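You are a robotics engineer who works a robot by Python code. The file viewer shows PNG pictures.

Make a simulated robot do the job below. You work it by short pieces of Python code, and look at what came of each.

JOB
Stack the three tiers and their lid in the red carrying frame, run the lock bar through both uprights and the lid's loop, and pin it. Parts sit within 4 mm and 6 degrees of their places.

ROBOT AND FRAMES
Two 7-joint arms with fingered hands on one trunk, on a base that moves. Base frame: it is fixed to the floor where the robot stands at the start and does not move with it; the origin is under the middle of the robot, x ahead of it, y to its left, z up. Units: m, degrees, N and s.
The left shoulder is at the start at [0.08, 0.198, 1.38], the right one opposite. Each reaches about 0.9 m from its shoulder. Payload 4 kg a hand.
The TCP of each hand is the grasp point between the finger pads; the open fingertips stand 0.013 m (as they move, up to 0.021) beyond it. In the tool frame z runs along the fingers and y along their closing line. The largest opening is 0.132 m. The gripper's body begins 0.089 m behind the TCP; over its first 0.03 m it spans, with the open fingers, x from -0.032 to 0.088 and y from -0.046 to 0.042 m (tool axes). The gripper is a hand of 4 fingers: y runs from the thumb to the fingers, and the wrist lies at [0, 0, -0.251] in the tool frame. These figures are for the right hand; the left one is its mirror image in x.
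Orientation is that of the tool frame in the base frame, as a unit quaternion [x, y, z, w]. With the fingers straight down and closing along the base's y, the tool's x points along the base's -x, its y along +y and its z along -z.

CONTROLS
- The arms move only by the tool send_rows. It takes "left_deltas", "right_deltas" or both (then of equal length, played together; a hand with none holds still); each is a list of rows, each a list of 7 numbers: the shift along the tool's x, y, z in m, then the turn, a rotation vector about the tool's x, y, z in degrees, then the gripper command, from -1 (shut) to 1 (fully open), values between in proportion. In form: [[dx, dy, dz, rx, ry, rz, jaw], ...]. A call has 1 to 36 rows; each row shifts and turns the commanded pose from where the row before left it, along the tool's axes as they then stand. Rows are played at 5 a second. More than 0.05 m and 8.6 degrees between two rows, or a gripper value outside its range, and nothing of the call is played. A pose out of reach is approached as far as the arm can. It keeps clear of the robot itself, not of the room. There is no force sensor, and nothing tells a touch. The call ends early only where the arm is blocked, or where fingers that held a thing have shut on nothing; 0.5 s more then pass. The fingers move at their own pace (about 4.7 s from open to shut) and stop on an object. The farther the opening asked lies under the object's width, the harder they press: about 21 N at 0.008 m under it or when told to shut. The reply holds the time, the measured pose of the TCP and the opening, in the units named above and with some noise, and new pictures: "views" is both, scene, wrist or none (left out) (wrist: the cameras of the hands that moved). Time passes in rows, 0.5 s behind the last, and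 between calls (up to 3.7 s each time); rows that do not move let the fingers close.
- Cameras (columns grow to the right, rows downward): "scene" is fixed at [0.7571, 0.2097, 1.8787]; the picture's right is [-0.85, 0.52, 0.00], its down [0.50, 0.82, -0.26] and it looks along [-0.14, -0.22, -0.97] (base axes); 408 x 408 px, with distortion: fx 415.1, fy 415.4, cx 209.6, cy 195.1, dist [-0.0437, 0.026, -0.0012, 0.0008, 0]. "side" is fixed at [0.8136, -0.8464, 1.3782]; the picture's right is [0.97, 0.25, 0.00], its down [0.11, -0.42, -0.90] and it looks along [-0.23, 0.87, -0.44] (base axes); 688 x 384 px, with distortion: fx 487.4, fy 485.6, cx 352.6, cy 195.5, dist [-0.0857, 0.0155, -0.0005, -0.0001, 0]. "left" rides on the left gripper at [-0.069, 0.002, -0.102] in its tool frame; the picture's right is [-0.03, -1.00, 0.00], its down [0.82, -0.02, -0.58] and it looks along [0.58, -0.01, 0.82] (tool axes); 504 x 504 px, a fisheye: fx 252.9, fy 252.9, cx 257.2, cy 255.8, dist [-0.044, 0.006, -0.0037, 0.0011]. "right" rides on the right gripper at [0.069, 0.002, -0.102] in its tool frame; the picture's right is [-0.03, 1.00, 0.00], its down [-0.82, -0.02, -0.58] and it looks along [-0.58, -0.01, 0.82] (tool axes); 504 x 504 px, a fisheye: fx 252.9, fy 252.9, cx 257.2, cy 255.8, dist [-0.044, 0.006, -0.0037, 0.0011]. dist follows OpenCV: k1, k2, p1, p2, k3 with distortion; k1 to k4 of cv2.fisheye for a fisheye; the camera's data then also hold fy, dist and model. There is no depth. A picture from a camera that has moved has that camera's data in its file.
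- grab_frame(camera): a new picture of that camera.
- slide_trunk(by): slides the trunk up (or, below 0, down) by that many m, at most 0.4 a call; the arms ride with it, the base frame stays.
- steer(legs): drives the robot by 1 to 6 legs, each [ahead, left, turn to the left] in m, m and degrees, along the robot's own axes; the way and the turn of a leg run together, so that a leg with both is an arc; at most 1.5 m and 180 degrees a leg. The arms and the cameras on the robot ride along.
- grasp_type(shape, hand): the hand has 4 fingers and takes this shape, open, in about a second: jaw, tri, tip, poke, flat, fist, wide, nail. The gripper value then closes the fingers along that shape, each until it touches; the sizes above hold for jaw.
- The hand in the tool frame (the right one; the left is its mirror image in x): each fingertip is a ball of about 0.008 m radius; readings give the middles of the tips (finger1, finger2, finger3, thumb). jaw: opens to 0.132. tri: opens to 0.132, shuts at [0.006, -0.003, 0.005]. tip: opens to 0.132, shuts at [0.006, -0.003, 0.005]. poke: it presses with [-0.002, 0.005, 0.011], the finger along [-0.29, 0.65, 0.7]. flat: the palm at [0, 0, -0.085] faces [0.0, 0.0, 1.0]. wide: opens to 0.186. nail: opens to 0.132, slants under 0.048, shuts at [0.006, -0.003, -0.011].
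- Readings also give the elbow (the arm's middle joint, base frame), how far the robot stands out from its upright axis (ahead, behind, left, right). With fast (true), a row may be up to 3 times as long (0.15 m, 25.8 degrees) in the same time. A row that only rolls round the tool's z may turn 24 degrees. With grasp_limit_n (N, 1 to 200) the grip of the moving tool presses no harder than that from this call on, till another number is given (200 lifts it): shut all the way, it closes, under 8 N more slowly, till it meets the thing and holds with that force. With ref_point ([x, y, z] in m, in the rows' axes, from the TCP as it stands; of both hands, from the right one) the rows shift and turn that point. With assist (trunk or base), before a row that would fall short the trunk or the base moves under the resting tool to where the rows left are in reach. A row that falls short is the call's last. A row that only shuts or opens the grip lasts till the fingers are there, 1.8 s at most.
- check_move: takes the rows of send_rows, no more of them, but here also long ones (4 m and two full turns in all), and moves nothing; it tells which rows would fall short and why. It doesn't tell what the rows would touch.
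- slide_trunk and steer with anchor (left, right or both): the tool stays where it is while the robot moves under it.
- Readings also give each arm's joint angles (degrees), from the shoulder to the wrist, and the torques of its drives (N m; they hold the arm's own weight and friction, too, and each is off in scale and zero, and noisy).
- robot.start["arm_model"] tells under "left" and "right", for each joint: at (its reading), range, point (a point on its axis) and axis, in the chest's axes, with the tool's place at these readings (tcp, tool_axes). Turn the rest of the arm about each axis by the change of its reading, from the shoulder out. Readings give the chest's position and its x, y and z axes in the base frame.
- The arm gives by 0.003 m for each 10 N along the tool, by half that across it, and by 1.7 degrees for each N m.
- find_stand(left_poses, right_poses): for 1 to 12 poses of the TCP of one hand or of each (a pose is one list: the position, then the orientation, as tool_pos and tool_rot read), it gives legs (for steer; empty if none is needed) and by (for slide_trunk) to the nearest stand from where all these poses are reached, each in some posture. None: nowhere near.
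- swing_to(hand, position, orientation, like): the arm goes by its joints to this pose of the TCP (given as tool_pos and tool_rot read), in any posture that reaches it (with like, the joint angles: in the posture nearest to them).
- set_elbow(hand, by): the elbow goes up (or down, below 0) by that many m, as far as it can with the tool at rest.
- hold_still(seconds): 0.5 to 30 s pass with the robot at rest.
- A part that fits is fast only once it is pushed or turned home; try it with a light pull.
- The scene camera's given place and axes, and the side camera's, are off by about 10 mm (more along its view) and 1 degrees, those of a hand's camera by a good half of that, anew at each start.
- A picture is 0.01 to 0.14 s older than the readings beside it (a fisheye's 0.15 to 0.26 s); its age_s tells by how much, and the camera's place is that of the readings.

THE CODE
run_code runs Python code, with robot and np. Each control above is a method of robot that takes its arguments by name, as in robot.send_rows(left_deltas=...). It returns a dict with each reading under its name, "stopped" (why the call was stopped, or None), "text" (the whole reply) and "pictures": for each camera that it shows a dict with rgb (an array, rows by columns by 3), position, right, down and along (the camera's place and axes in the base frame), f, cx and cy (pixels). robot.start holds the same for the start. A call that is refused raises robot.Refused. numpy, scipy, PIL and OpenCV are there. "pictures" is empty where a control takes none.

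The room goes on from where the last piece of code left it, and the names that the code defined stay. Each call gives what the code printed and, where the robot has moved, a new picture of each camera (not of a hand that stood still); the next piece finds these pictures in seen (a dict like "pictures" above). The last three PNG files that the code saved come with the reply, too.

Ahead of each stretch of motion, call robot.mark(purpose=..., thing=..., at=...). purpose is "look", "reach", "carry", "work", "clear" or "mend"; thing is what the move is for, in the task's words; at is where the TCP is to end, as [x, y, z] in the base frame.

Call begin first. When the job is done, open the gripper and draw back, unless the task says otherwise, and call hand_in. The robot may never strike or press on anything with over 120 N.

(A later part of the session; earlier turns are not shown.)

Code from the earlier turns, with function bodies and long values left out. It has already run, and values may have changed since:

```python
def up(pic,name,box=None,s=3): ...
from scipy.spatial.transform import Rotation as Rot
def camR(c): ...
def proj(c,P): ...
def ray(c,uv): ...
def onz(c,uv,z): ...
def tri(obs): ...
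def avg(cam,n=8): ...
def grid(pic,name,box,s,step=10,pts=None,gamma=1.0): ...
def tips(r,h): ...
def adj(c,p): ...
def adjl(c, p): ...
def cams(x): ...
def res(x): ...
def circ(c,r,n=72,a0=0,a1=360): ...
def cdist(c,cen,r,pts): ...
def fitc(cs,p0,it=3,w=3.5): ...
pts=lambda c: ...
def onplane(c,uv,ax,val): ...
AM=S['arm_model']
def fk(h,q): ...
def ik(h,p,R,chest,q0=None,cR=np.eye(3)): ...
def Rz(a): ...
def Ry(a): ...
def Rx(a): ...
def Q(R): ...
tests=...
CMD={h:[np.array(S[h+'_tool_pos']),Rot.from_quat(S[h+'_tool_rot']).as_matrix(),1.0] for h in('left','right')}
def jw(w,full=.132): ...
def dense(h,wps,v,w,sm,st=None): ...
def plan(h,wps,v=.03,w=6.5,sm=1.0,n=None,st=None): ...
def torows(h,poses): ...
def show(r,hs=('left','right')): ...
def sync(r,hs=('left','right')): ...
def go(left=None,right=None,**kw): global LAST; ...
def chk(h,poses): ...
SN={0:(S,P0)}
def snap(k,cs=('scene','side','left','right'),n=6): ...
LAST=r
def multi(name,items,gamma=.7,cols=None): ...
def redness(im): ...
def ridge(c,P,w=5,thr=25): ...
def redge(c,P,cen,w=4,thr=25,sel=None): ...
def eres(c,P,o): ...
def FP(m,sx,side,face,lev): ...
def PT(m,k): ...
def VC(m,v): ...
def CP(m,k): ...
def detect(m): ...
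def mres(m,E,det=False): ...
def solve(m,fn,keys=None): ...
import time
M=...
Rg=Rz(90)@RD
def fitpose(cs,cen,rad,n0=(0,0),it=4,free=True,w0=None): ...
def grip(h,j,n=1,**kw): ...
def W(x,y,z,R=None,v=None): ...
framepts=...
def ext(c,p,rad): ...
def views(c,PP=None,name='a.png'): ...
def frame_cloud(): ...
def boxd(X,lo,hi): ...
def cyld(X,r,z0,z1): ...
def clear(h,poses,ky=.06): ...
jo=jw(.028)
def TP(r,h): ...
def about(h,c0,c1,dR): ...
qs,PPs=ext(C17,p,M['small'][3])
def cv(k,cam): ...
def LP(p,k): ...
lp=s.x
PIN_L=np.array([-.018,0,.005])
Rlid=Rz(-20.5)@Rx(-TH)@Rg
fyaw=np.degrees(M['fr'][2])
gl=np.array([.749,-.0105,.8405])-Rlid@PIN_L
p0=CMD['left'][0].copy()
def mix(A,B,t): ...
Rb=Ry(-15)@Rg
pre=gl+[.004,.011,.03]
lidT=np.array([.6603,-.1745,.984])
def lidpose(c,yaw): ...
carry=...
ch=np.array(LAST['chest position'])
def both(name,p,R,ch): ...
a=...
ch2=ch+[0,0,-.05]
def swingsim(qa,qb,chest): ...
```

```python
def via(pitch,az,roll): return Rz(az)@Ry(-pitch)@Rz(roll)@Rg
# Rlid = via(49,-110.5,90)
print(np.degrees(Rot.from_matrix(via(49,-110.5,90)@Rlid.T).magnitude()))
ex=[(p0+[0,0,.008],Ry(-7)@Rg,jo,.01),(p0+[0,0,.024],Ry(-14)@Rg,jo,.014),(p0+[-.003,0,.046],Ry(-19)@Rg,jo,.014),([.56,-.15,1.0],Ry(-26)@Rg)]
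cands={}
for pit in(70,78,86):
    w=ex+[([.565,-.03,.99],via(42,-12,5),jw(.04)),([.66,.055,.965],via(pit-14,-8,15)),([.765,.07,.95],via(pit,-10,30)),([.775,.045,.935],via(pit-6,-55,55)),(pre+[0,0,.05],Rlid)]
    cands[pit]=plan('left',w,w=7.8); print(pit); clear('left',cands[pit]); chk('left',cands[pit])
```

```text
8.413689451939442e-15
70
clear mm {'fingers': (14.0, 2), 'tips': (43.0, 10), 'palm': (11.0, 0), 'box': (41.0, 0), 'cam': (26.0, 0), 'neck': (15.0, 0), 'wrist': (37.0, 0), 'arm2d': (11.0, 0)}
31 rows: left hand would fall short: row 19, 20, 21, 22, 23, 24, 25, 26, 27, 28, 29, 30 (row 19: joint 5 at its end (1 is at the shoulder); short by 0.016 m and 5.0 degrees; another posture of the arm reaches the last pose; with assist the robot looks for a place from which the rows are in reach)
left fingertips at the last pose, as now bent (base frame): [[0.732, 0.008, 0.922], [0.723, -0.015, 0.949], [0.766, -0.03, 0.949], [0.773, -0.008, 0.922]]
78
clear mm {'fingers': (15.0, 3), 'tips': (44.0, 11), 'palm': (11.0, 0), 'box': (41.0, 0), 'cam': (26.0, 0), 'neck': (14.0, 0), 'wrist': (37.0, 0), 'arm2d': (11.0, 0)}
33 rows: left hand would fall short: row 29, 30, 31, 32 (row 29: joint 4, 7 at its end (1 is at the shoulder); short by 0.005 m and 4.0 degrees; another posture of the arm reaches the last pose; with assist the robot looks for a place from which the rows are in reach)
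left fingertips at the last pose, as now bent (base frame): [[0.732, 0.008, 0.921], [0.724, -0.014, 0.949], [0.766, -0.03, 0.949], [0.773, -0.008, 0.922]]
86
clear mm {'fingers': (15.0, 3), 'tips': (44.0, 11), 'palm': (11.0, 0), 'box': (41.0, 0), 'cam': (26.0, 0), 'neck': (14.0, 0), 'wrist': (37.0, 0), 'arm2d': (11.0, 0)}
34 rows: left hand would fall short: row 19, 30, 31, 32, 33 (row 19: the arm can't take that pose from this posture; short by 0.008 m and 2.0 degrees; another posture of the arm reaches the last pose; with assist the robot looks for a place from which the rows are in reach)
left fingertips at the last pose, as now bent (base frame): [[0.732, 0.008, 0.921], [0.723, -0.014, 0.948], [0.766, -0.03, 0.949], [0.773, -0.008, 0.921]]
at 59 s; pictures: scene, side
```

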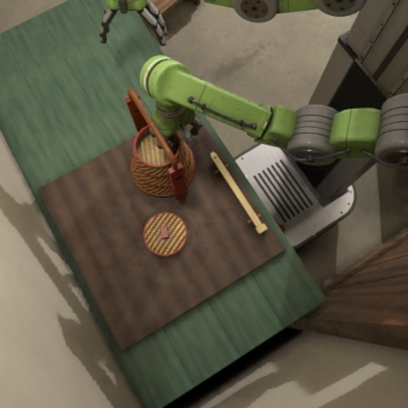

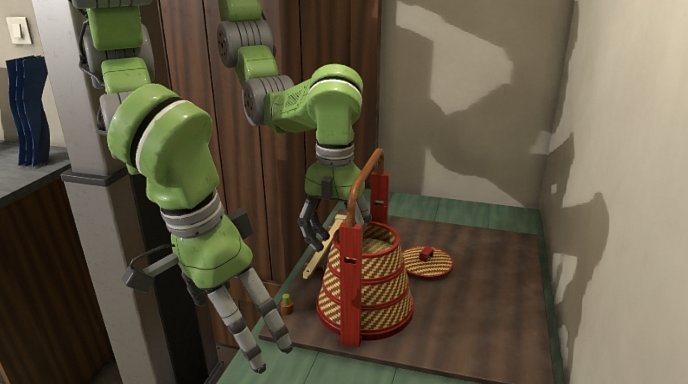

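```python
for pit,dz in((80,.08),(80,.10),(82,.10)):
    w=ex+[([.565,-.03,.99],via(42,-10,3),jw(.04)),([.66,.06,.965],via(pit-12,-3,10)),([.765,.07,.95],via(pit,-10,30)),([.775,.045,.955],via(pit-4,-55,55)),(pre+[0,0,dz],Rlid)]
    cands[pit,dz]=plan('left',w,w=7.8); print(pit,dz); clear('left',cands[pit,dz]); chk('left',cands[pit,dz]+[(gl+[0,0,dz],Rlid,0)])
```

```text
80 0.08
clear mm {'fingers': (14.0, 2), 'tips': (44.0, 10), 'palm': (11.0, 0), 'box': (41.0, 0), 'cam': (26.0, 0), 'neck': (15.0, 0), 'wrist': (37.0, 0), 'arm2d': (11.0, 0)}
34 rows: left hand would fall short: row 23, 29, 30, 31, 32 (row 23: the arm would meet the robot's body; short by 0.003 m and 4.0 degrees; another posture of the arm reaches the last pose; with assist the robot looks for a place from which the rows are in reach)
left fingertips at the last pose, as now bent (base frame): [[0.728, -0.003, 0.922], [0.719, -0.025, 0.949], [0.762, -0.041, 0.949], [0.769, -0.019, 0.922]]
80 0.1
clear mm {'fingers': (14.0, 2), 'tips': (44.0, 10), 'palm': (11.0, 0), 'box': (41.0, 0), 'cam': (26.0, 0), 'neck': (15.0, 0), 'wrist': (37.0, 0), 'arm2d': (11.0, 0)}
34 rows: left hand would fall short: row 23, 29, 30, 31, 32 (row 23: the arm would meet the robot's body; short by 0.003 m and 4.0 degrees; another posture of the arm reaches the last pose; with assist the robot looks for a place from which the rows are in reach)
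left fingertips at the last pose, as now bent (base frame): [[0.728, -0.003, 0.942], [0.719, -0.025, 0.969], [0.761, -0.041, 0.969], [0.769, -0.019, 0.942]]
82 0.1
clear mm {'fingers': (14.0, 2), 'tips': (44.0, 10), 'palm': (11.0, 0), 'box': (41.0, 0), 'cam': (26.0, 0), 'neck': (15.0, 0), 'wrist': (37.0, 0), 'arm2d': (11.0, 0)}
34 rows: left hand would fall short: row 23, 29, 30, 31, 32 (row 23: the arm would meet the robot's body; short by 0.004 m and 6.0 degrees; another posture of the arm reaches the last pose; with assist the robot looks for a place from which the rows are in reach)
left fingertips at the last pose, as now bent (base frame): [[0.728, -0.004, 0.942], [0.719, -0.026, 0.969], [0.761, -0.041, 0.969], [0.769, -0.019, 0.942]]
at 59 s; pictures: scene, side
```

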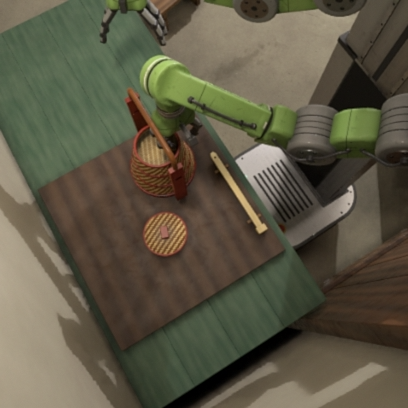

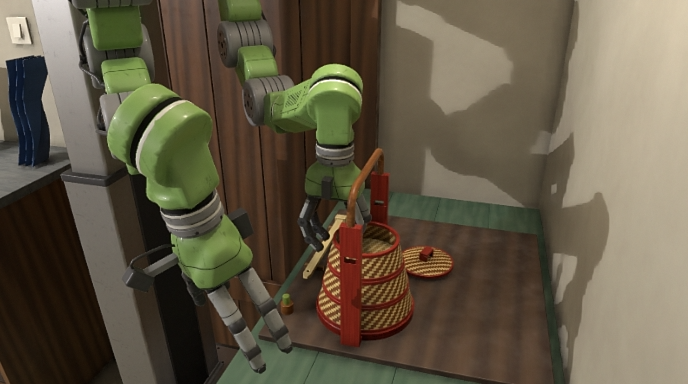

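```python
import re
def simq(h,poses,q=None,chest=None,sub=3):
    q=np.array(LAST[h+'_joint angles'] if q is None else q,float); chest=np.array(LAST['chest position']) if chest is None else chest; out=[]
    for p,R,_ in poses:
        for _ in range(12):
            a,b,pt,ax=fk(h,q); e=np.r_[p-chest-a,Rot.from_matrix(R@b.T).as_rotvec()]
            J=np.vstack([np.cross(ax,a-pt).T,ax.T]); dq=np.degrees(J.T@np.linalg.solve(J@J.T+1e-5*np.eye(6),e)); q=q+dq*min(1,4/np.abs(dq).max())
        out.append(q)
    return np.array(out)
print(simq('left',cands[78]).round(0)[8:])
def mk(x,dz=.09):
    pit,az1,x2,z2,p3,az3,x3,y3,z3=x
    w=ex+[([.565,-.03,.99],via(42,-12,5),jw(.04)),([.66,.055,(.98+z2)/2],via(pit-14,az1,15)),([x2,.07,z2],via(pit,-10,30)),([x3,y3,z3],via(p3,az3,30+(-10-az3)*.57)),(pre+[0,0,dz],Rlid)]
    return plan('left',w,w=7.8)
rng=np.random.default_rng(0); good=[]; t0=time.time()
for i in range(40):
    x=[rng.uniform(76,86),rng.uniform(-8,4),rng.uniform(.76,.82),rng.uniform(.94,.97),rng.uniform(68,88),rng.uniform(-65,-40),rng.uniform(.75,.81),rng.uniform(.03,.06),rng.uniform(.95,.99)]
    P_=mk(x)
    if len(P_)>35: continue
    t_=robot.check_move(left_deltas=torows('left',P_+[(gl+[0,0,.09],Rlid,0)]))['text'].split('\n')[0]
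    print(np.round(x,3),len(P_),t_[:110].replace('left hand would fall short:',''))
    if 'every row' in t_: good.append(x)
    if time.time()-t0>100: break
```

```text
[[-60. -26.  34. 113. 112. 120.   5.]
 [-57. -31.  30. 121. 117. 110.   9.]
 [-53. -35.  25. 126. 123.  98.  14.]
 [-48. -37.  20. 127. 128.  85.  20.]
 [-42. -38.  16. 127. 132.  72.  26.]
 [-36. -37.  13. 125. 135.  59.  31.]
 [-29. -35.  10. 123. 139.  47.  35.]
 [-23. -32.   8. 119. 144.  36.  38.]
 [-19. -28.   7. 114. 151.  27.  39.]
 [-15. -23.   5. 108. 157.  19.  40.]
 [-11. -20.   6. 103. 180.  14.  23.]
 [ -6. -16.   1. 104. 214.  20. -12.]
 [ -1. -13.   0. 103. 226.  33. -29.]
 [  4. -10.  -0. 101. 229.  47. -37.]
 [  8.  -6.  -0.  98. 229.  59. -42.]
 [ 10.  -2.  -0.  93. 229.  70. -47.]
 [ 12.   3.  -0.  88. 226.  80. -49.]
 [ 11.   7.   0.  86. 219.  89. -49.]
 [ 10.  10.   1.  83. 212.  98. -49.]
 [  9.  14.   2.  80. 204. 107. -50.]
 [  7.  19.   2.  76. 197. 115. -52.]
 [  5.  24.   2.  70. 190. 123. -55.]
 [  3.  29.   1.  64. 183. 130. -59.]
 [  1.  34.   0.  58. 178. 134. -63.]
 [  1.  36.  -0.  55. 177. 135. -64.]]
[ 82.37   -4.763   0.762   0.94   84.265 -42.181   0.786   0.052   0.972] 33  row 29, 30, 31, 32 (row 29: joint 4, 7 at its end (1 is at the shoulder); short by
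[ 85.351   1.79    0.76    0.966  68.672 -46.759   0.761   0.056   0.972] 33  row 28, 29, 30, 31, 32 (row 28: joint 3, 7 at its end (1 is at the shoulder); shor
[ 78.997  -2.928   0.762   0.944  81.412 -48.82    0.787   0.042   0.99 ] 33  row 23, 29, 30, 31, 32 (row 23: the arm would meet the robot's body; short by 0.00
[ 85.808   0.227   0.799   0.961  75.778 -61.623   0.793   0.046   0.962] 35  row 31, 32, 33, 34 (row 31: joint 4, 7 at its end (1 is at the shoulder); short by
[ 80.858   2.674   0.816   0.951  79.431 -56.953   0.786   0.04    0.966] 35  row 31, 32, 33, 34 (row 31: joint 4, 7 at its end (1 is at the shoulder); short by
[ 84.903  -5.274   0.797   0.943  84.653 -45.323   0.764   0.056   0.952] 35  row 31, 32, 33, 34 (row 31: joint 4, 7 at its end (1 is at the shoulder); short by
[ 79.361  -6.197   0.787   0.964  72.613 -63.699   0.774   0.036   0.954] 34  row 30, 31, 32, 33 (row 30: joint 4, 7 at its end (1 is at the shoulder); short by
[ 80.404   3.455   0.79    0.953  80.404 -40.123   0.807   0.044   0.98 ] 34  row 29, 30, 31, 32, 33 (row 29: joint 4, 7 at its end (1 is at the shoulder); shor
[ 80.974  -1.648   0.807   0.952  82.69  -47.221   0.806   0.033   0.979] 35  row 31, 32, 33, 34 (row 31: joint 4, 7 at its end (1 is at the shoulder); short by
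[ 85.274   3.615   0.761   0.966  87.624 -41.07    0.759   0.059   0.986] 34  row 30, 31, 32, 33 (row 30: joint 4, 7 at its end (1 is at the shoulder); short by
[ 84.224  -2.24    0.774   0.964  86.471 -58.347   0.782   0.043   0.987] 35  row 31, 32, 33, 34 (row 31: joint 4, 7 at its end (1 is at the shoulder); short by
[ 76.405   0.784   0.797   0.941  82.384 -64.6     0.795   0.045   0.987] 35  row 30, 31, 32, 33, 34 (row 30: joint 4, 7 at its end (1 is at the shoulder); shor
[ 76.661   2.096   0.764   0.95   76.606 -40.848   0.784   0.038   0.96 ] 32  row 28, 29, 30, 31 (row 28: joint 4, 7 at its end (1 is at the shoulder); short by
[ 84.881  -5.29    0.767   0.949  79.722 -51.148   0.799   0.047   0.962] 34  row 30, 31, 32, 33 (row 30: joint 4, 7 at its end (1 is at the shoulder); short by
[ 80.129   1.817   0.798   0.969  75.388 -51.185   0.786   0.055   0.956] 34  row 30, 31, 32, 33 (row 30: joint 4, 7 at its end (1 is at the shoulder); short by
[ 80.065   2.92    0.763   0.965  76.308 -44.255   0.751   0.041   0.953] 33  row 29, 30, 31, 32 (row 29: joint 4, 7 at its end (1 is at the shoulder); short by
[ 82.526  -4.714   0.802   0.968  70.536 -43.381   0.754   0.041   0.967] 33  row 25, 29, 30, 31, 32 (row 25: the arm would meet the robot's body; short by 0.00
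[ 80.888   3.718   0.807   0.949  73.397 -43.422   0.803   0.045   0.964] 34  row 29, 30, 31, 32, 33 (row 29: joint 4, 7 at its end (1 is at the shoulder); shor
[ 85.949  -4.209   0.771   0.966  84.247 -48.303   0.808   0.058   0.98 ] 34  row 30, 31, 32, 33 (row 30: joint 4, 7 at its end (1 is at the shoulder); short by
[ 84.607  -5.034   0.768   0.96   82.292 -60.824   0.774   0.057   0.972] 34  row 30, 31, 32, 33 (row 30: joint 4, 7 at its end (1 is at the shoulder); short by
[ 81.783  -5.67    0.792   0.956  69.779 -40.451   0.784   0.03    0.981] 33  row 28, 29, 30, 31, 32 (row 28: joint 3, 7 at its end (1 is at the shoulder); shor
[ 85.783  -0.922   0.779   0.946  81.451 -60.122   0.785   0.048   0.988] 35  row 20, 30, 31, 32, 33, 34 (row 20: the arm can't take that pose from this posture
[ 76.723  -2.      0.805   0.945  75.761 -63.428   0.794   0.033   0.966] 34  row 30, 31, 32, 33 (row 30: joint 4, 7 at its end (1 is at the shoulder); short by
[ 82.341  -2.041   0.77    0.96   74.36  -47.228   0.778   0.045   0.982] 33  row 24, 29, 30, 31, 32 (row 24: the arm would meet the robot's body; short by 0.00
[ 76.927  -1.055   0.772   0.964  77.777 -40.283   0.761   0.059   0.982] 33  row 23, 28, 29, 30, 31, 32 (row 23: the arm would meet the robot's body; short by 
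[ 79.223   1.56    0.774   0.951  76.349 -51.465   0.757   0.042   0.95 ] 33  row 23, 29, 30, 31, 32 (row 23: the arm would meet the robot's body; short by 0.00
[ 83.444   2.223   0.768   0.961  84.422 -40.454   0.801   0.043   0.989] 34  row 30, 31, 32, 33 (row 30: joint 4, 7 at its end (1 is at the shoulder); short by
[ 85.74   -1.956   0.805   0.967  77.523 -43.405   0.792   0.039   0.981] 34  row 30, 31, 32, 33 (row 30: joint 4, 7 at its end (1 is at the shoulder); short by
[ 81.707  -6.874   0.783   0.942  77.523 -54.287   0.775   0.048   0.955] 34  row 30, 31, 32, 33 (row 30: joint 4, 7 at its end (1 is at the shoulder); short by
[ 81.322   1.759   0.82    0.951  71.42  -55.208   0.795   0.043   0.974] 34  row 30, 31, 32, 33 (row 30: joint 4, 7 at its end (1 is at the shoulder); short by
[ 77.274   0.713   0.777   0.946  85.259 -50.89    0.779   0.057   0.953] 34  row 30, 31, 32, 33 (row 30: joint 4, 7 at its end (1 is at the shoulder); short by
[ 82.962  -4.064   0.771   0.96   75.256 -56.753   0.807   0.036   0.97 ] 33  row 29, 30, 31, 32 (row 29: joint 4, 7 at its end (1 is at the shoulder); short by
[ 76.24   -6.04    0.813   0.964  79.137 -59.439   0.783   0.03    0.979] 35  row 31, 32, 33, 34 (row 31: joint 4, 7 at its end (1 is at the shoulder); short by
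[ 83.168  -0.247   0.797   0.942  72.928 -50.641   0.774   0.06    0.987] 34  row 24, 30, 31, 32, 33 (row 24: the arm would meet the robot's body; short by 0.00
[ 77.52   -0.92    0.802   0.944  74.252 -47.102   0.804   0.04    0.96 ] 34  row 30, 31, 32, 33 (row 30: joint 4, 7 at its end (1 is at the shoulder); short by
at 59 s; pictures: scene, side
```

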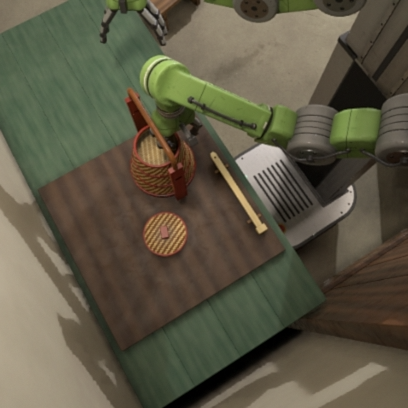

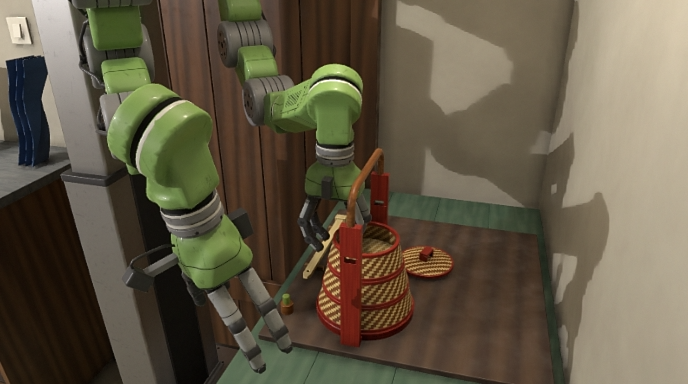

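```python
ex=[(p0+[0,0,.008],Ry(-7)@Rg,jo,.01),(p0+[0,0,.024],Ry(-14)@Rg,jo,.014),(p0+[-.003,0,.046],Ry(-17)@Rg,jo,.014),([.555,-.15,1.0],Ry(-15)@Rg)]
def lidpath(th,dz):
    R=Rz(-20.5)@Rx(-th)@Rg; g=np.array([.749,-.0105,.8405])-R@PIN_L; pre=g+[0,0,.022+dz]
    return plan('left',ex+[([.555,-.03,1.005],mix(Rb,R,.12),jw(.04)),([.63,.045,1.02],mix(Rb,R,.35)),([.72,.035,pre[2]+.005],mix(Rb,R,.7)),(pre,R,None,.02)]),g,R
for th in(43,45,47):
    for dz in(.14,.16,.18,.20):
        P_,g,R=lidpath(th,dz)
        t_=robot.check_move(left_deltas=torows('left',P_+[(g+[0,0,dz+k],R,0) for k in(.015,.008,0,0)]))['text'].split('\n')[0]
        print(th,dz,len(P_),t_[:170].replace('left hand would fall short:',''))
pr0=CMD['right'][0].copy()
for z in(.03,.05): chk('right',plan('right',[(pr0+[0,0,z],)]))
print(LAST['right_tool_pos'],LAST['chest position'],SN[13][0]['right_tool_pos'],SN[13][0]['chest position'])
```

```text
43 0.14 22 every row is in reach
43 0.16 22 every row is in reach
43 0.18 22 every row is in reach
43 0.2 23 every row is in reach
45 0.14 22 every row is in reach
45 0.16 22 every row is in reach
45 0.18 22 every row is in reach
45 0.2 23 every row is in reach
47 0.14 22  row 25 (row 25: joint 5 at its end (1 is at the shoulder); short by 0.01 m and 0.0 degrees; another posture of the arm reaches the last pose; 
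47 0.16 22 every row is in reach
47 0.18 22 every row is in reach
47 0.2 23 every row is in reach
4 rows: every row is in reach
right fingertips at the last pose, as now bent (base frame): [[0.496, -0.421, 1.012], [0.516, -0.393, 1.019], [0.637, -0.477, 1.019], [0.617, -0.506, 1.012]]
4 rows: every row is in reach
right fingertips at the last pose, as now bent (base frame): [[0.495, -0.421, 1.032], [0.516, -0.393, 1.039], [0.637, -0.477, 1.039], [0.617, -0.506, 1.031]]
[0.566, -0.4513, 0.9902] [0.2066, -0.0332, 1.3846] [0.5663, -0.4508, 0.9903] [0.2063, -0.0299, 1.3818]
at 59 s; pictures: scene, side
```

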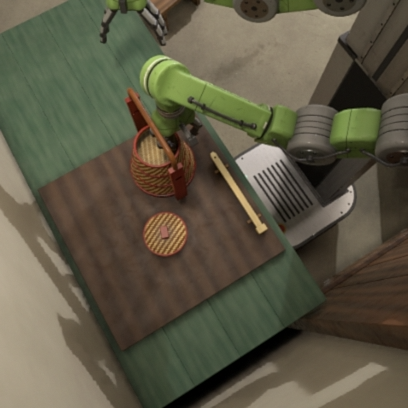

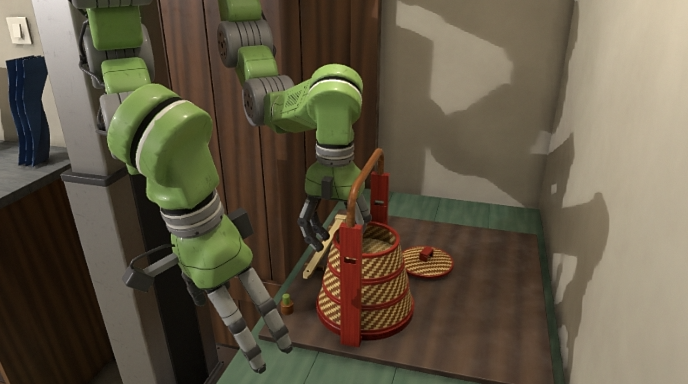

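```python
TH=45; DZ=.16
P_,gl,Rlid=lidpath(TH,DZ); clear('left',P_,.065)
def lidpose(c,yaw,th=TH): R=Rz(yaw)@Rx(-th)@Rg; return (np.array(c)-R@PIN_L,R)
for dip in(34,28,22):
    carry=[(*lidpose([.70,.025,1.02],0,dip+4),-1),lidpose([.61,.02,1.02],30,dip),lidpose([.56,-.04,1.02],55,dip),lidpose([.56,-.125,1.015],78,dip+8),lidpose([.60,-.175,1.005],90+fyaw)]
    pc=plan('left',carry+[lidpose(lidT+[0,0,.01],90+fyaw)],st=[P_[-1][0],Rlid,-1],v=.025); clear('left',pc)
    print(dip,len(P_[::-2]),len(pc)); chk('left',P_[::-2][::-1]+pc)
```

```text
clear mm {'fingers': (8.0, 3), 'tips': (47.0, 21), 'palm': (12.0, 0), 'box': (40.0, 0), 'cam': (25.0, 0), 'neck': (14.0, 0), 'wrist': (37.0, 0), 'arm2d': (10.0, 0)}
clear mm {'fingers': (10.0, 22), 'tips': (31.0, 20), 'palm': (21.0, 22), 'box': (22.0, 22), 'cam': (49.0, 22), 'neck': (54.0, 22), 'wrist': (112.0, 22), 'arm2d': (123.0, 22)}
34 11 23
34 rows: every row is in reach
left fingertips at the last pose, as now bent (base frame): [[0.659, -0.197, 0.995], [0.684, -0.197, 1.02], [0.685, -0.152, 1.02], [0.66, -0.153, 0.995]]
clear mm {'fingers': (10.0, 22), 'tips': (31.0, 20), 'palm': (21.0, 22), 'box': (22.0, 22), 'cam': (49.0, 22), 'neck': (54.0, 22), 'wrist': (112.0, 22), 'arm2d': (123.0, 22)}
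28 11 23
34 rows: every row is in reach
left fingertips at the last pose, as now bent (base frame): [[0.659, -0.197, 0.995], [0.685, -0.197, 1.021], [0.685, -0.152, 1.021], [0.66, -0.153, 0.995]]
clear mm {'fingers': (10.0, 23), 'tips': (31.0, 21), 'palm': (21.0, 23), 'box': (22.0, 23), 'cam': (49.0, 23), 'neck': (54.0, 23), 'wrist': (112.0, 23), 'arm2d': (123.0, 23)}
22 11 24
35 rows: every row is in reach
left fingertips at the last pose, as now bent (base frame): [[0.659, -0.197, 0.995], [0.685, -0.197, 1.02], [0.685, -0.152, 1.02], [0.66, -0.153, 0.995]]
at 59 s; pictures: scene, side
```

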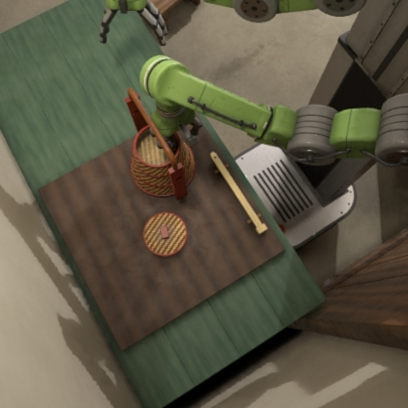

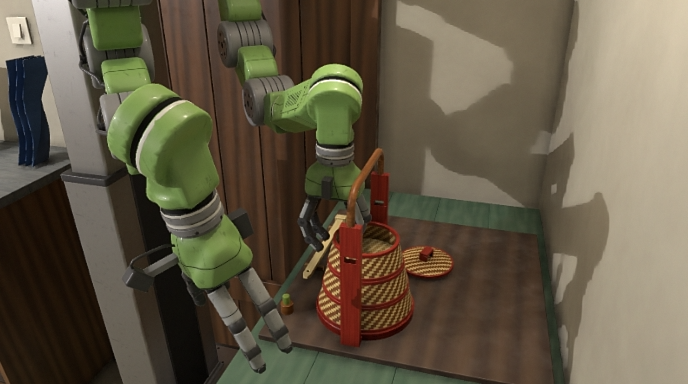

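```python
robot.mark(purpose='reach',thing='lid',at=gl.round(3).tolist())
r=go(left=P_,right=plan('right',[(pr0+[0,0,.035],)],n=len(P_)))
C18=snap(18)
qs,PPs=ext(C18,qs,M['small'][3])
fitpose([C18['left']],M['lid'][:3],M['lid'][3],free=False);
```

```text
t 64.2 stopped None chest [0.2074, -0.0311, 1.387] out [0.665, 0.275, 0.275, 0.524]
left [0.7445, -0.019, 1.0407] err mm [-1.3  0.1  1.9] deg [ 0.22 -0.08 -0.02] open 0.0401 q [-2.3, 19.4, 37.5, 49.6, 163.7, 152.0, -64.5]
   tq [0.09, 12.42, 16.2, 8.91, 0.99, 0.54, 0.1] tips [[-0.0179, 0.0277, 0.0052], [0.0178, 0.0284, 0.0041], [0.018, -0.0284, 0.0052], [-0.0177, -0.0282, 0.0047]]
right [0.5651, -0.4513, 1.0243] err mm [-2.  -0.3 -0.6] deg [-0.05 -0.15 -0.02] open 0.1318 q [47.0, -32.4, 88.6, 57.6, 126.4, 155.6, -73.0]
   tq [-0.02, 5.71, 14.43, 4.65, 0.08, 0.21, -0.11] tips [[0.0175, 0.0751, 0.0051], [-0.0177, 0.0737, 0.0054], [-0.0178, -0.0741, 0.0052], [0.0177, -0.0742, 0.0049]]
centre [ 0.6602 -0.1749  0.9599] tilt about x,y [-0.1  0.1] n [31, 39, 62] rms 0.24
centre [ 0.6601 -0.1748  0.9601] tilt about x,y [-0. -0.] n [31, 62] rms 0.17
centre [ 0.6603 -0.175   0.9598] tilt about x,y [-0.  0.] n [39, 62] rms 0.24
centre [ 0.7498 -0.0114  0.8217] tilt about x,y [0. 0.] n [49] rms 0.25
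at 64 s; pictures: scene, right, left, side
```

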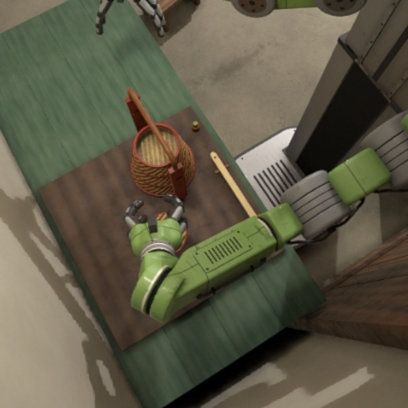

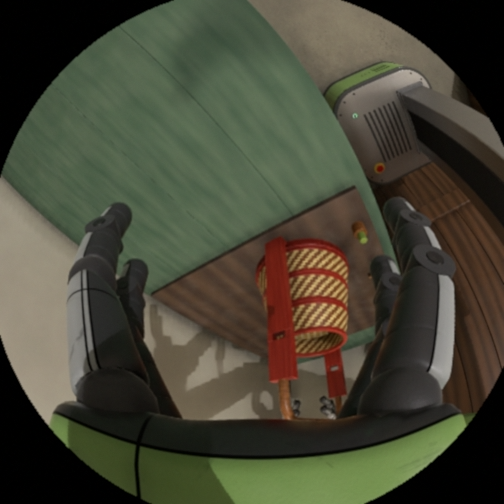

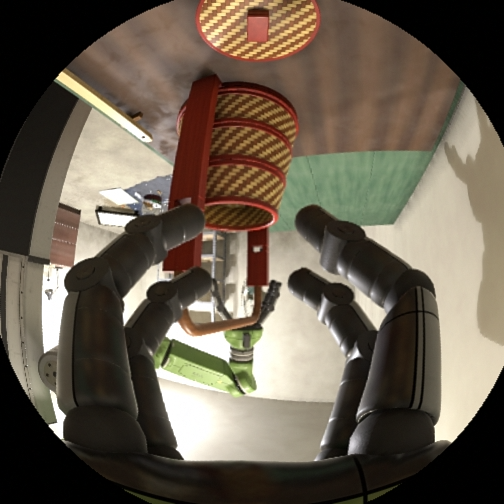

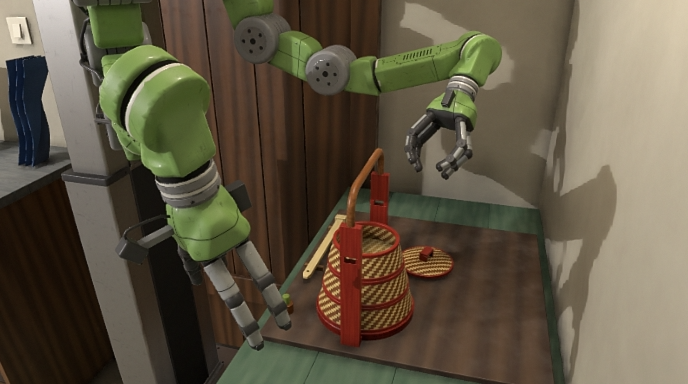

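```python
def trunk(by):
    global LAST
    r=robot.slide_trunk(by=by); LAST=r
    for h in CMD: CMD[h][0]=CMD[h][0]+[0,0,by]
    show(r); return r
r=trunk(-.165)
C19=snap(19)
pl_,PPl=fitpose([C19['left']],M['lid'][:3],M['lid'][3],free=False)
loopk=[(a,b,l) for a in(-1,1) for b in(-1,1) for l in('t','b')]
LPs=np.array([LP(lp,k) for k in loopk])
multi('a.png',[(C19['left'],(140,90,370,310),4,proj(C19['left'],np.vstack([LPs,tips(r,'left')]))),(C18['left'],(230,0,290,60),7,proj(C18['left'],LPs))])
multi('b.png',[(C18['left'],(150,180,290,350),6,proj(C18['left'],np.vstack([frame_cloud(),framepts()])))])
```

```text
t 66.8 stopped None chest [0.2076, -0.0292, 1.2207] out [0.665, 0.275, 0.275, 0.523]
left [0.7442, -0.0176, 0.8751] err mm [-1.6  1.5  1.3] deg [ 0.18 -0.29 -0.11] open 0.0401 q [-2.3, 20.0, 36.7, 50.5, 163.2, 152.8, -64.8]
   tq [-0.22, 13.23, 15.77, 8.26, 0.97, 0.53, 0.08] tips [[-0.0179, 0.0277, 0.0052], [0.0178, 0.0284, 0.0041], [0.018, -0.0284, 0.0052], [-0.0177, -0.0282, 0.0047]]
right [0.5659, -0.4511, 0.8604] err mm [-1.2 -0.1  0.5] deg [-0.05 -0.15 -0.02] open 0.1318 q [47.0, -32.6, 89.3, 57.2, 126.2, 155.9, -73.2]
   tq [-0.11, 6.35, 13.99, 4.59, 0.22, 0.05, -0.01] tips [[0.0175, 0.0751, 0.0051], [-0.0177, 0.0737, 0.0054], [-0.0178, -0.0741, 0.0052], [0.0177, -0.0742, 0.0049]]
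centre [ 0.7502 -0.0105  0.8246] tilt about x,y [-0.  0.] n [59] rms 0.55
at 67 s; pictures: scene, right, left, side, a.png, b.png
```

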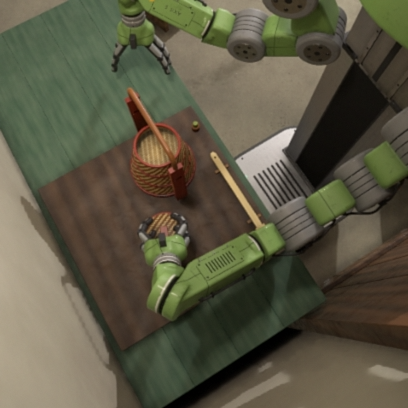

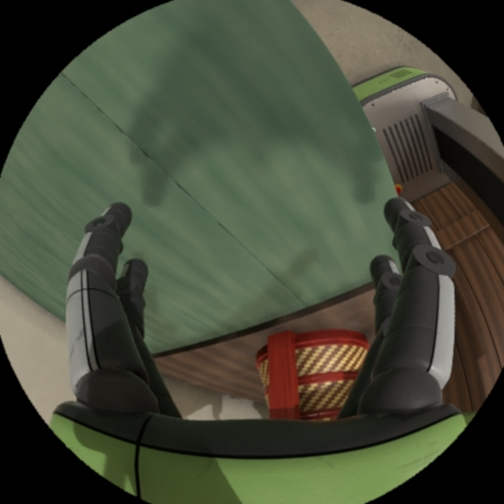

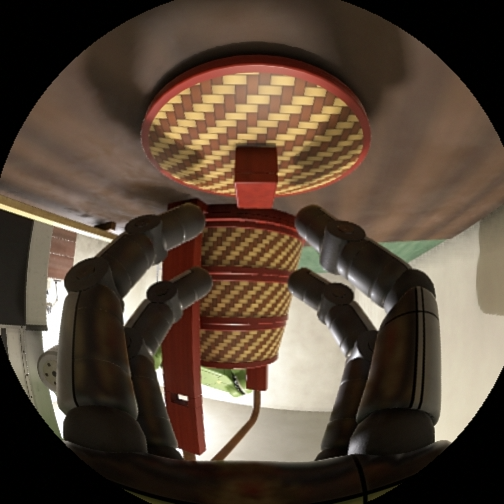

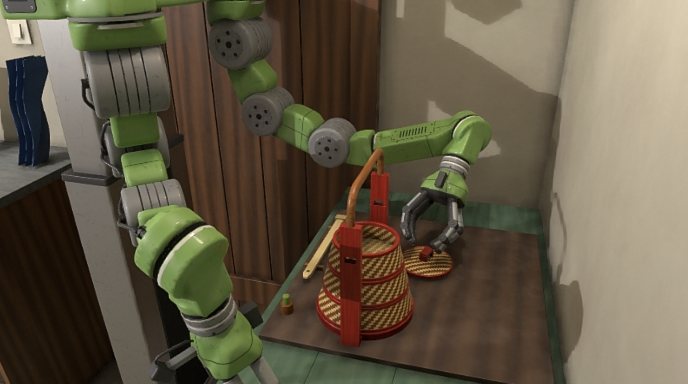

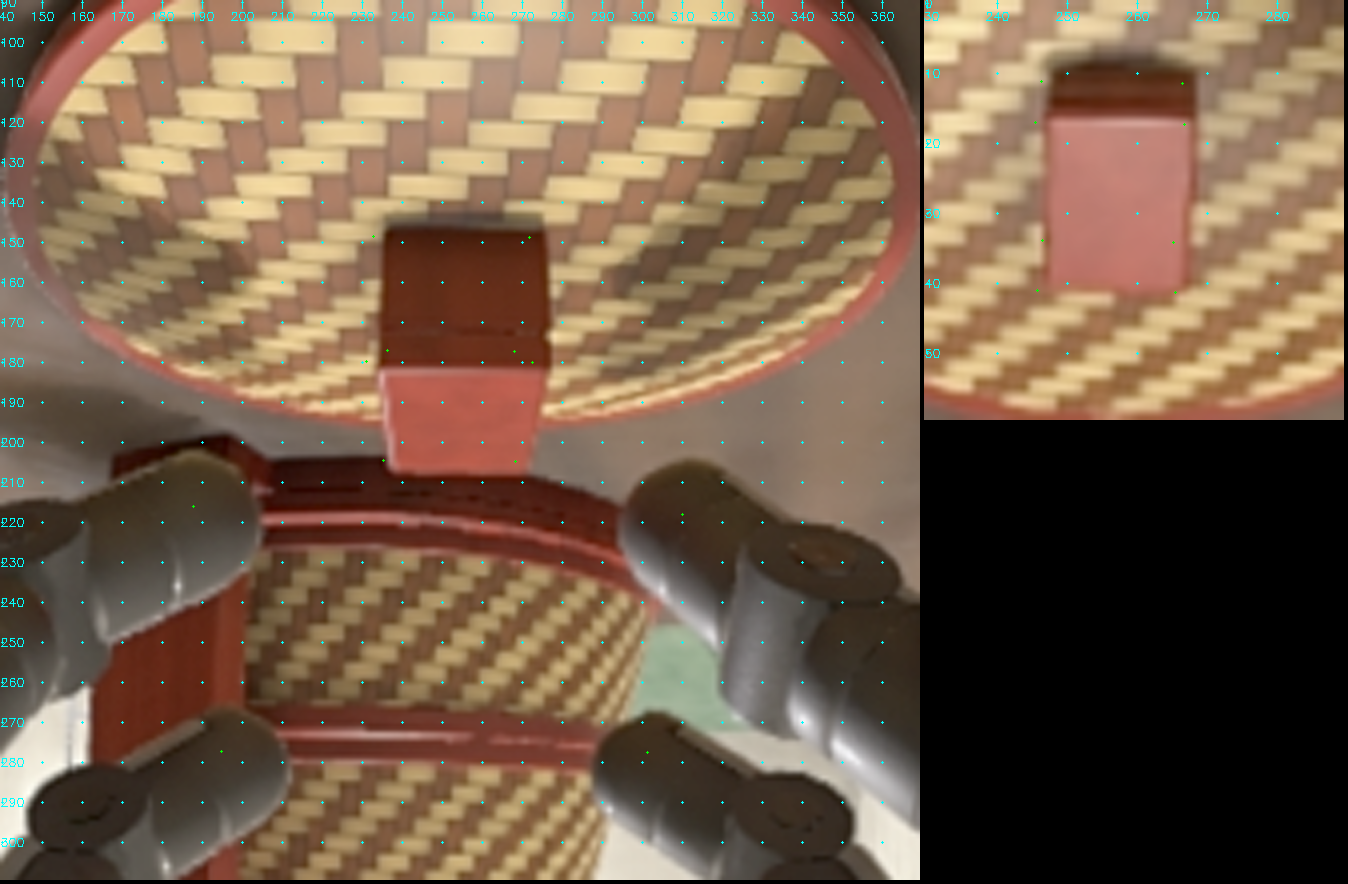

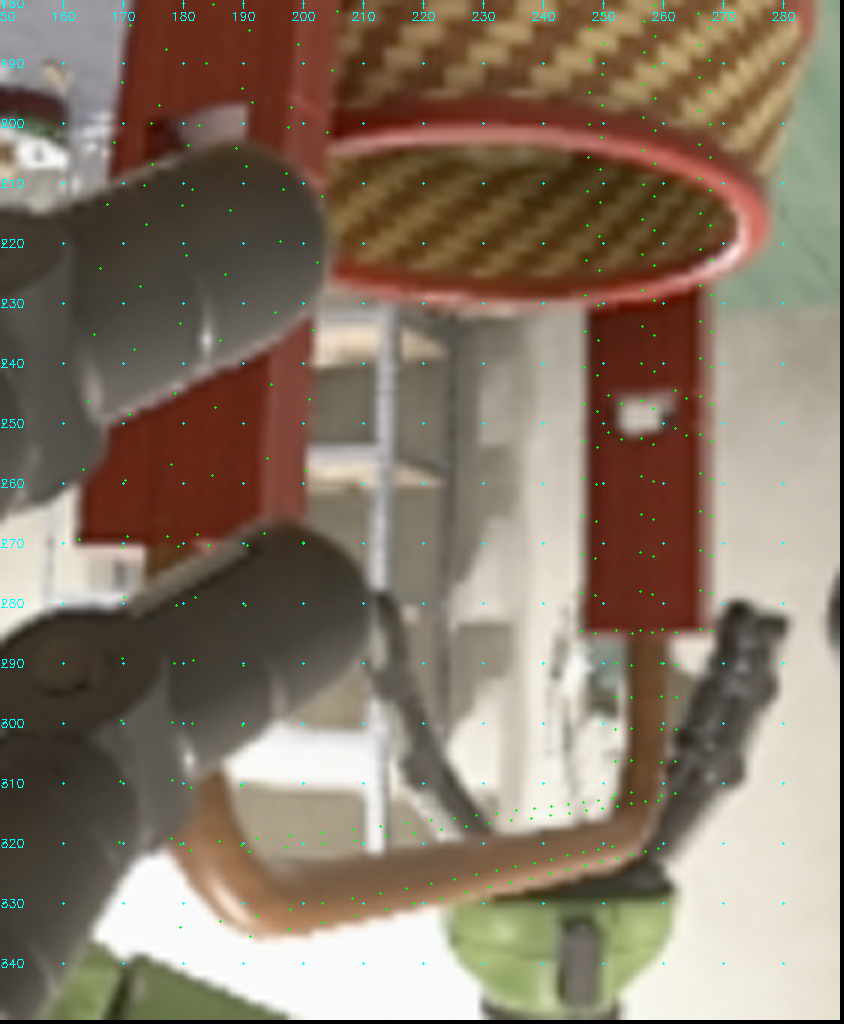

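```python
tp_,tR=TP(r,'left'); d=np.array([.7503,-.0106,.8420])-(tp_+tR@PIN_L); print(d)
p0=CMD['left'][0].copy()
pp=plan('left',[(p0+d*[1,1,.5],None,jw(.032)),(p0+d,)],v=.006); chk('left',pp)
r=go(left=pp); tp_,tR=TP(r,'left'); print('pinch at',tp_+tR@PIN_L)
C20=snap(20)
multi('a.png',[(C20['left'],(170,140,340,310),5,proj(C20['left'],np.vstack([LPs,tips(r,'left')]))),(C20['side'],(390,215,465,285),8,None,0)])
```

```text
[ 0.0028 -0.0017 -0.0169]
5 rows: every row is in reach
left fingertips at the last pose, as now bent (base frame): [[0.724, -0.002, 0.842], [0.715, -0.026, 0.868], [0.768, -0.046, 0.868], [0.777, -0.022, 0.842]]
t 68.1 stopped None chest [0.2076, -0.0308, 1.2159] out [0.667, 0.275, 0.275, 0.523]
left [0.747, -0.0208, 0.8575] err mm [-1.6 -0.   0.6] deg [ 0.19 -0.23  0.04] open 0.0315 q [-2.5, 21.3, 32.6, 52.0, 164.9, 150.4, -63.6]
   tq [-0.4, 12.64, 15.65, 9.05, 1.01, 0.52, 0.06] tips [[-0.0181, 0.0231, 0.0062], [0.0178, 0.0239, 0.0057], [0.0177, -0.0248, 0.0048], [-0.018, -0.0244, 0.0048]]
pinch at [ 0.7503 -0.0121  0.8413]
at 68 s; pictures: scene, left, side, a.png
```

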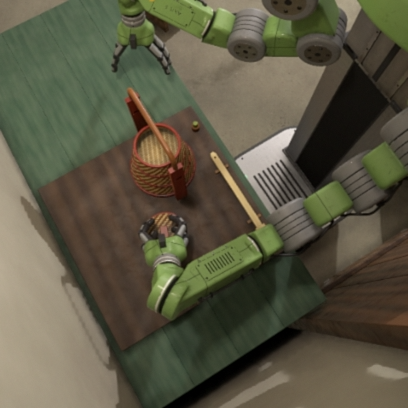

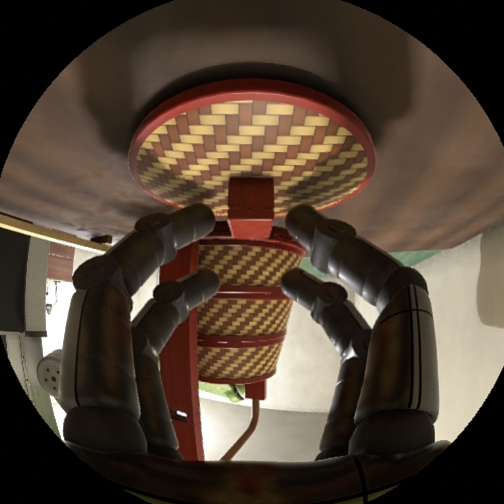

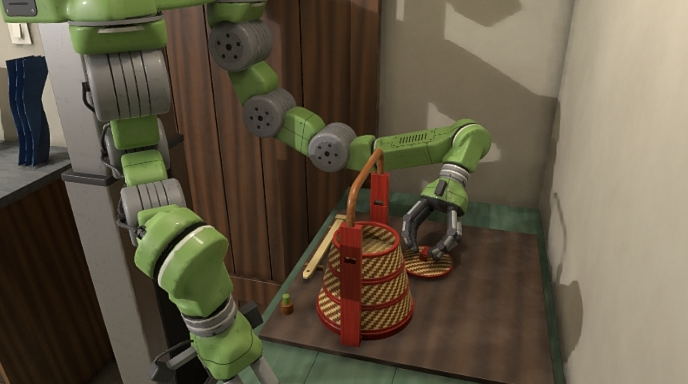

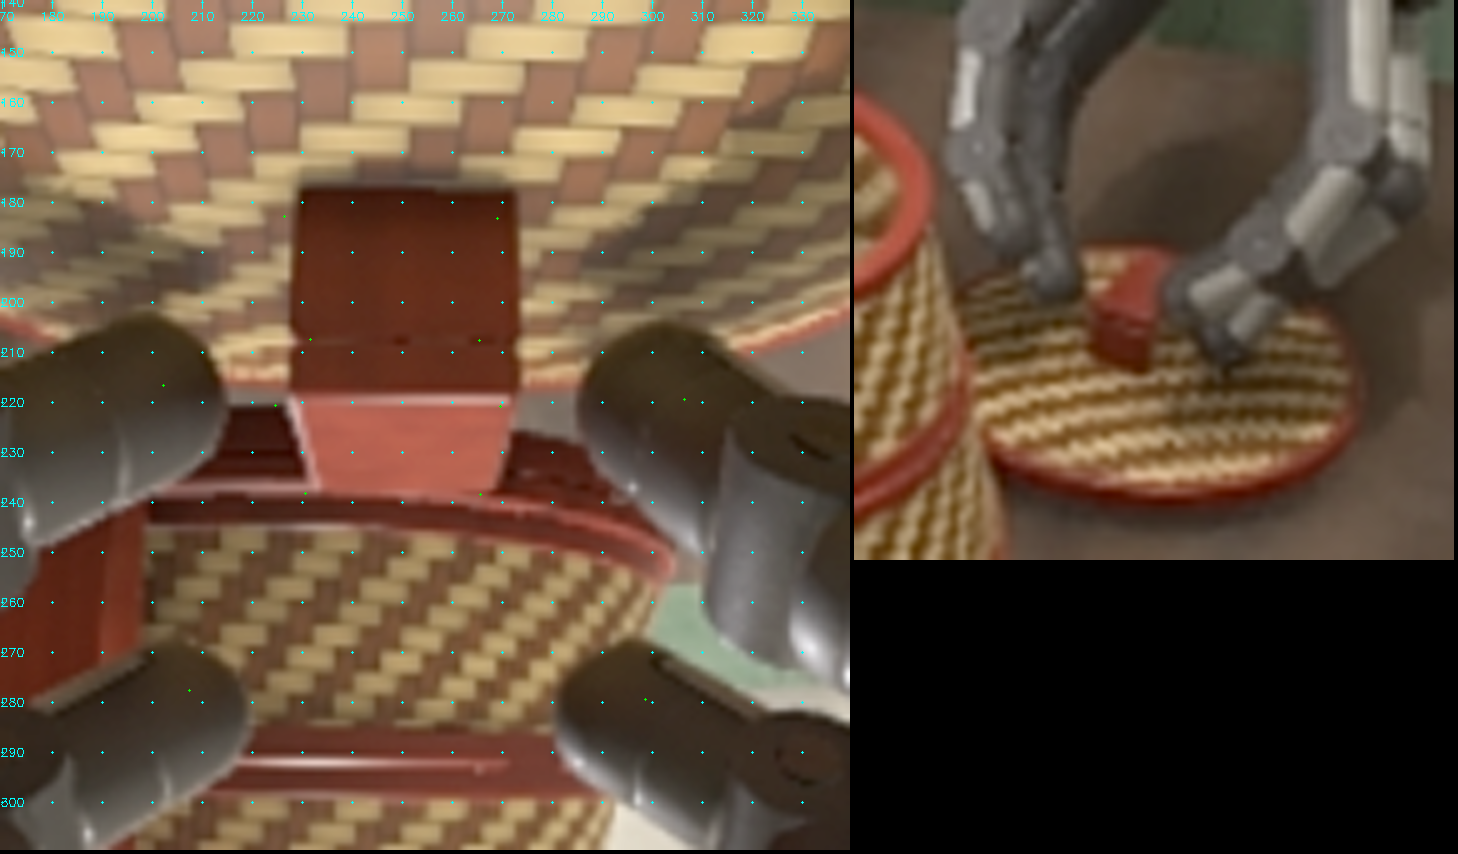

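```python
pl0,_=fitpose([C20['left']],[.7502,-.0105,.8235],M['lid'][3]); tp_,tR=TP(r,'left'); inh=(pl0[:3]-tp_)@tR; print(inh)
r=grip('left',-1,2)
robot.mark(purpose='carry',thing='lid',at=lidpose(lidT,90+fyaw)[0].round(3).tolist())
p0=CMD['left'][0].copy()
r=go(left=plan('left',[(p0+[0,0,.02],)],v=.007))
C21=snap(21); tp_,tR=TP(r,'left')
pl_,PPl=fitpose([C21['left']],tp_+tR@inh,M['lid'][3],w0=3); inh=(pl_[:3]-tp_)@tR; print(inh)
fitpose([C21['side']],pl_[:3],M['lid'][3]); fitpose([C20['side']],pl0[:3],M['lid'][3])
multi('a.png',[(C21['left'],(110,60,390,310),3,proj(C21['left'],PPl),20),(C21['side'],(390,205,465,285),8,None,0)])
```

```text
centre [ 0.7498 -0.0111  0.8225] tilt about x,y [-0.2  0.3] n [39] rms 0.52
[-0.0317  0.0008  0.0178]
t 70.3 stopped None chest [0.2077, -0.0308, 1.2158] out [0.667, 0.275, 0.275, 0.523]
left [0.7472, -0.0207, 0.8572] err mm [-1.4  0.1  0.3] deg [ 0.19 -0.23  0.04] open 0.0081 q [-2.5, 21.3, 32.6, 52.0, 164.9, 150.4, -63.5]
   tq [-0.36, 13.14, 16.26, 9.06, 1.02, 0.66, 0.0] tips [[-0.018, 0.0125, 0.0042], [0.0179, 0.0049, 0.0037], [0.0182, -0.0054, 0.0039], [-0.0177, -0.0127, 0.0051]]
t 71.7 stopped None chest [0.2084, -0.0303, 1.2145] out [0.667, 0.275, 0.275, 0.523]
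left [0.7469, -0.0211, 0.8774] err mm [-1.7 -0.3  0.5] deg [ 0.19 -0.23  0.04] open 0.0073 q [-2.5, 21.7, 33.7, 53.5, 161.3, 155.7, -65.7]
   tq [-0.48, 13.8, 16.62, 8.92, 0.91, 0.77, -0.03] tips [[-0.018, 0.0125, 0.0042], [0.0179, 0.0049, 0.0037], [0.0182, -0.0054, 0.0039], [-0.0177, -0.0127, 0.0051]]
centre [ 0.7503 -0.0095  0.8471] tilt about x,y [ 3.9 -1.3] n [43] rms 0.87
[-0.0299  0.0009  0.013 ]
centre [ 0.7505 -0.058   0.8829] tilt about x,y [8.6 3.8] n [31] rms 0.33
centre [0.7477 0.0845 0.7527] tilt about x,y [-3.6 -3.4] n [33] rms 0.19
at 72 s; pictures: scene, left, side, a.png
```

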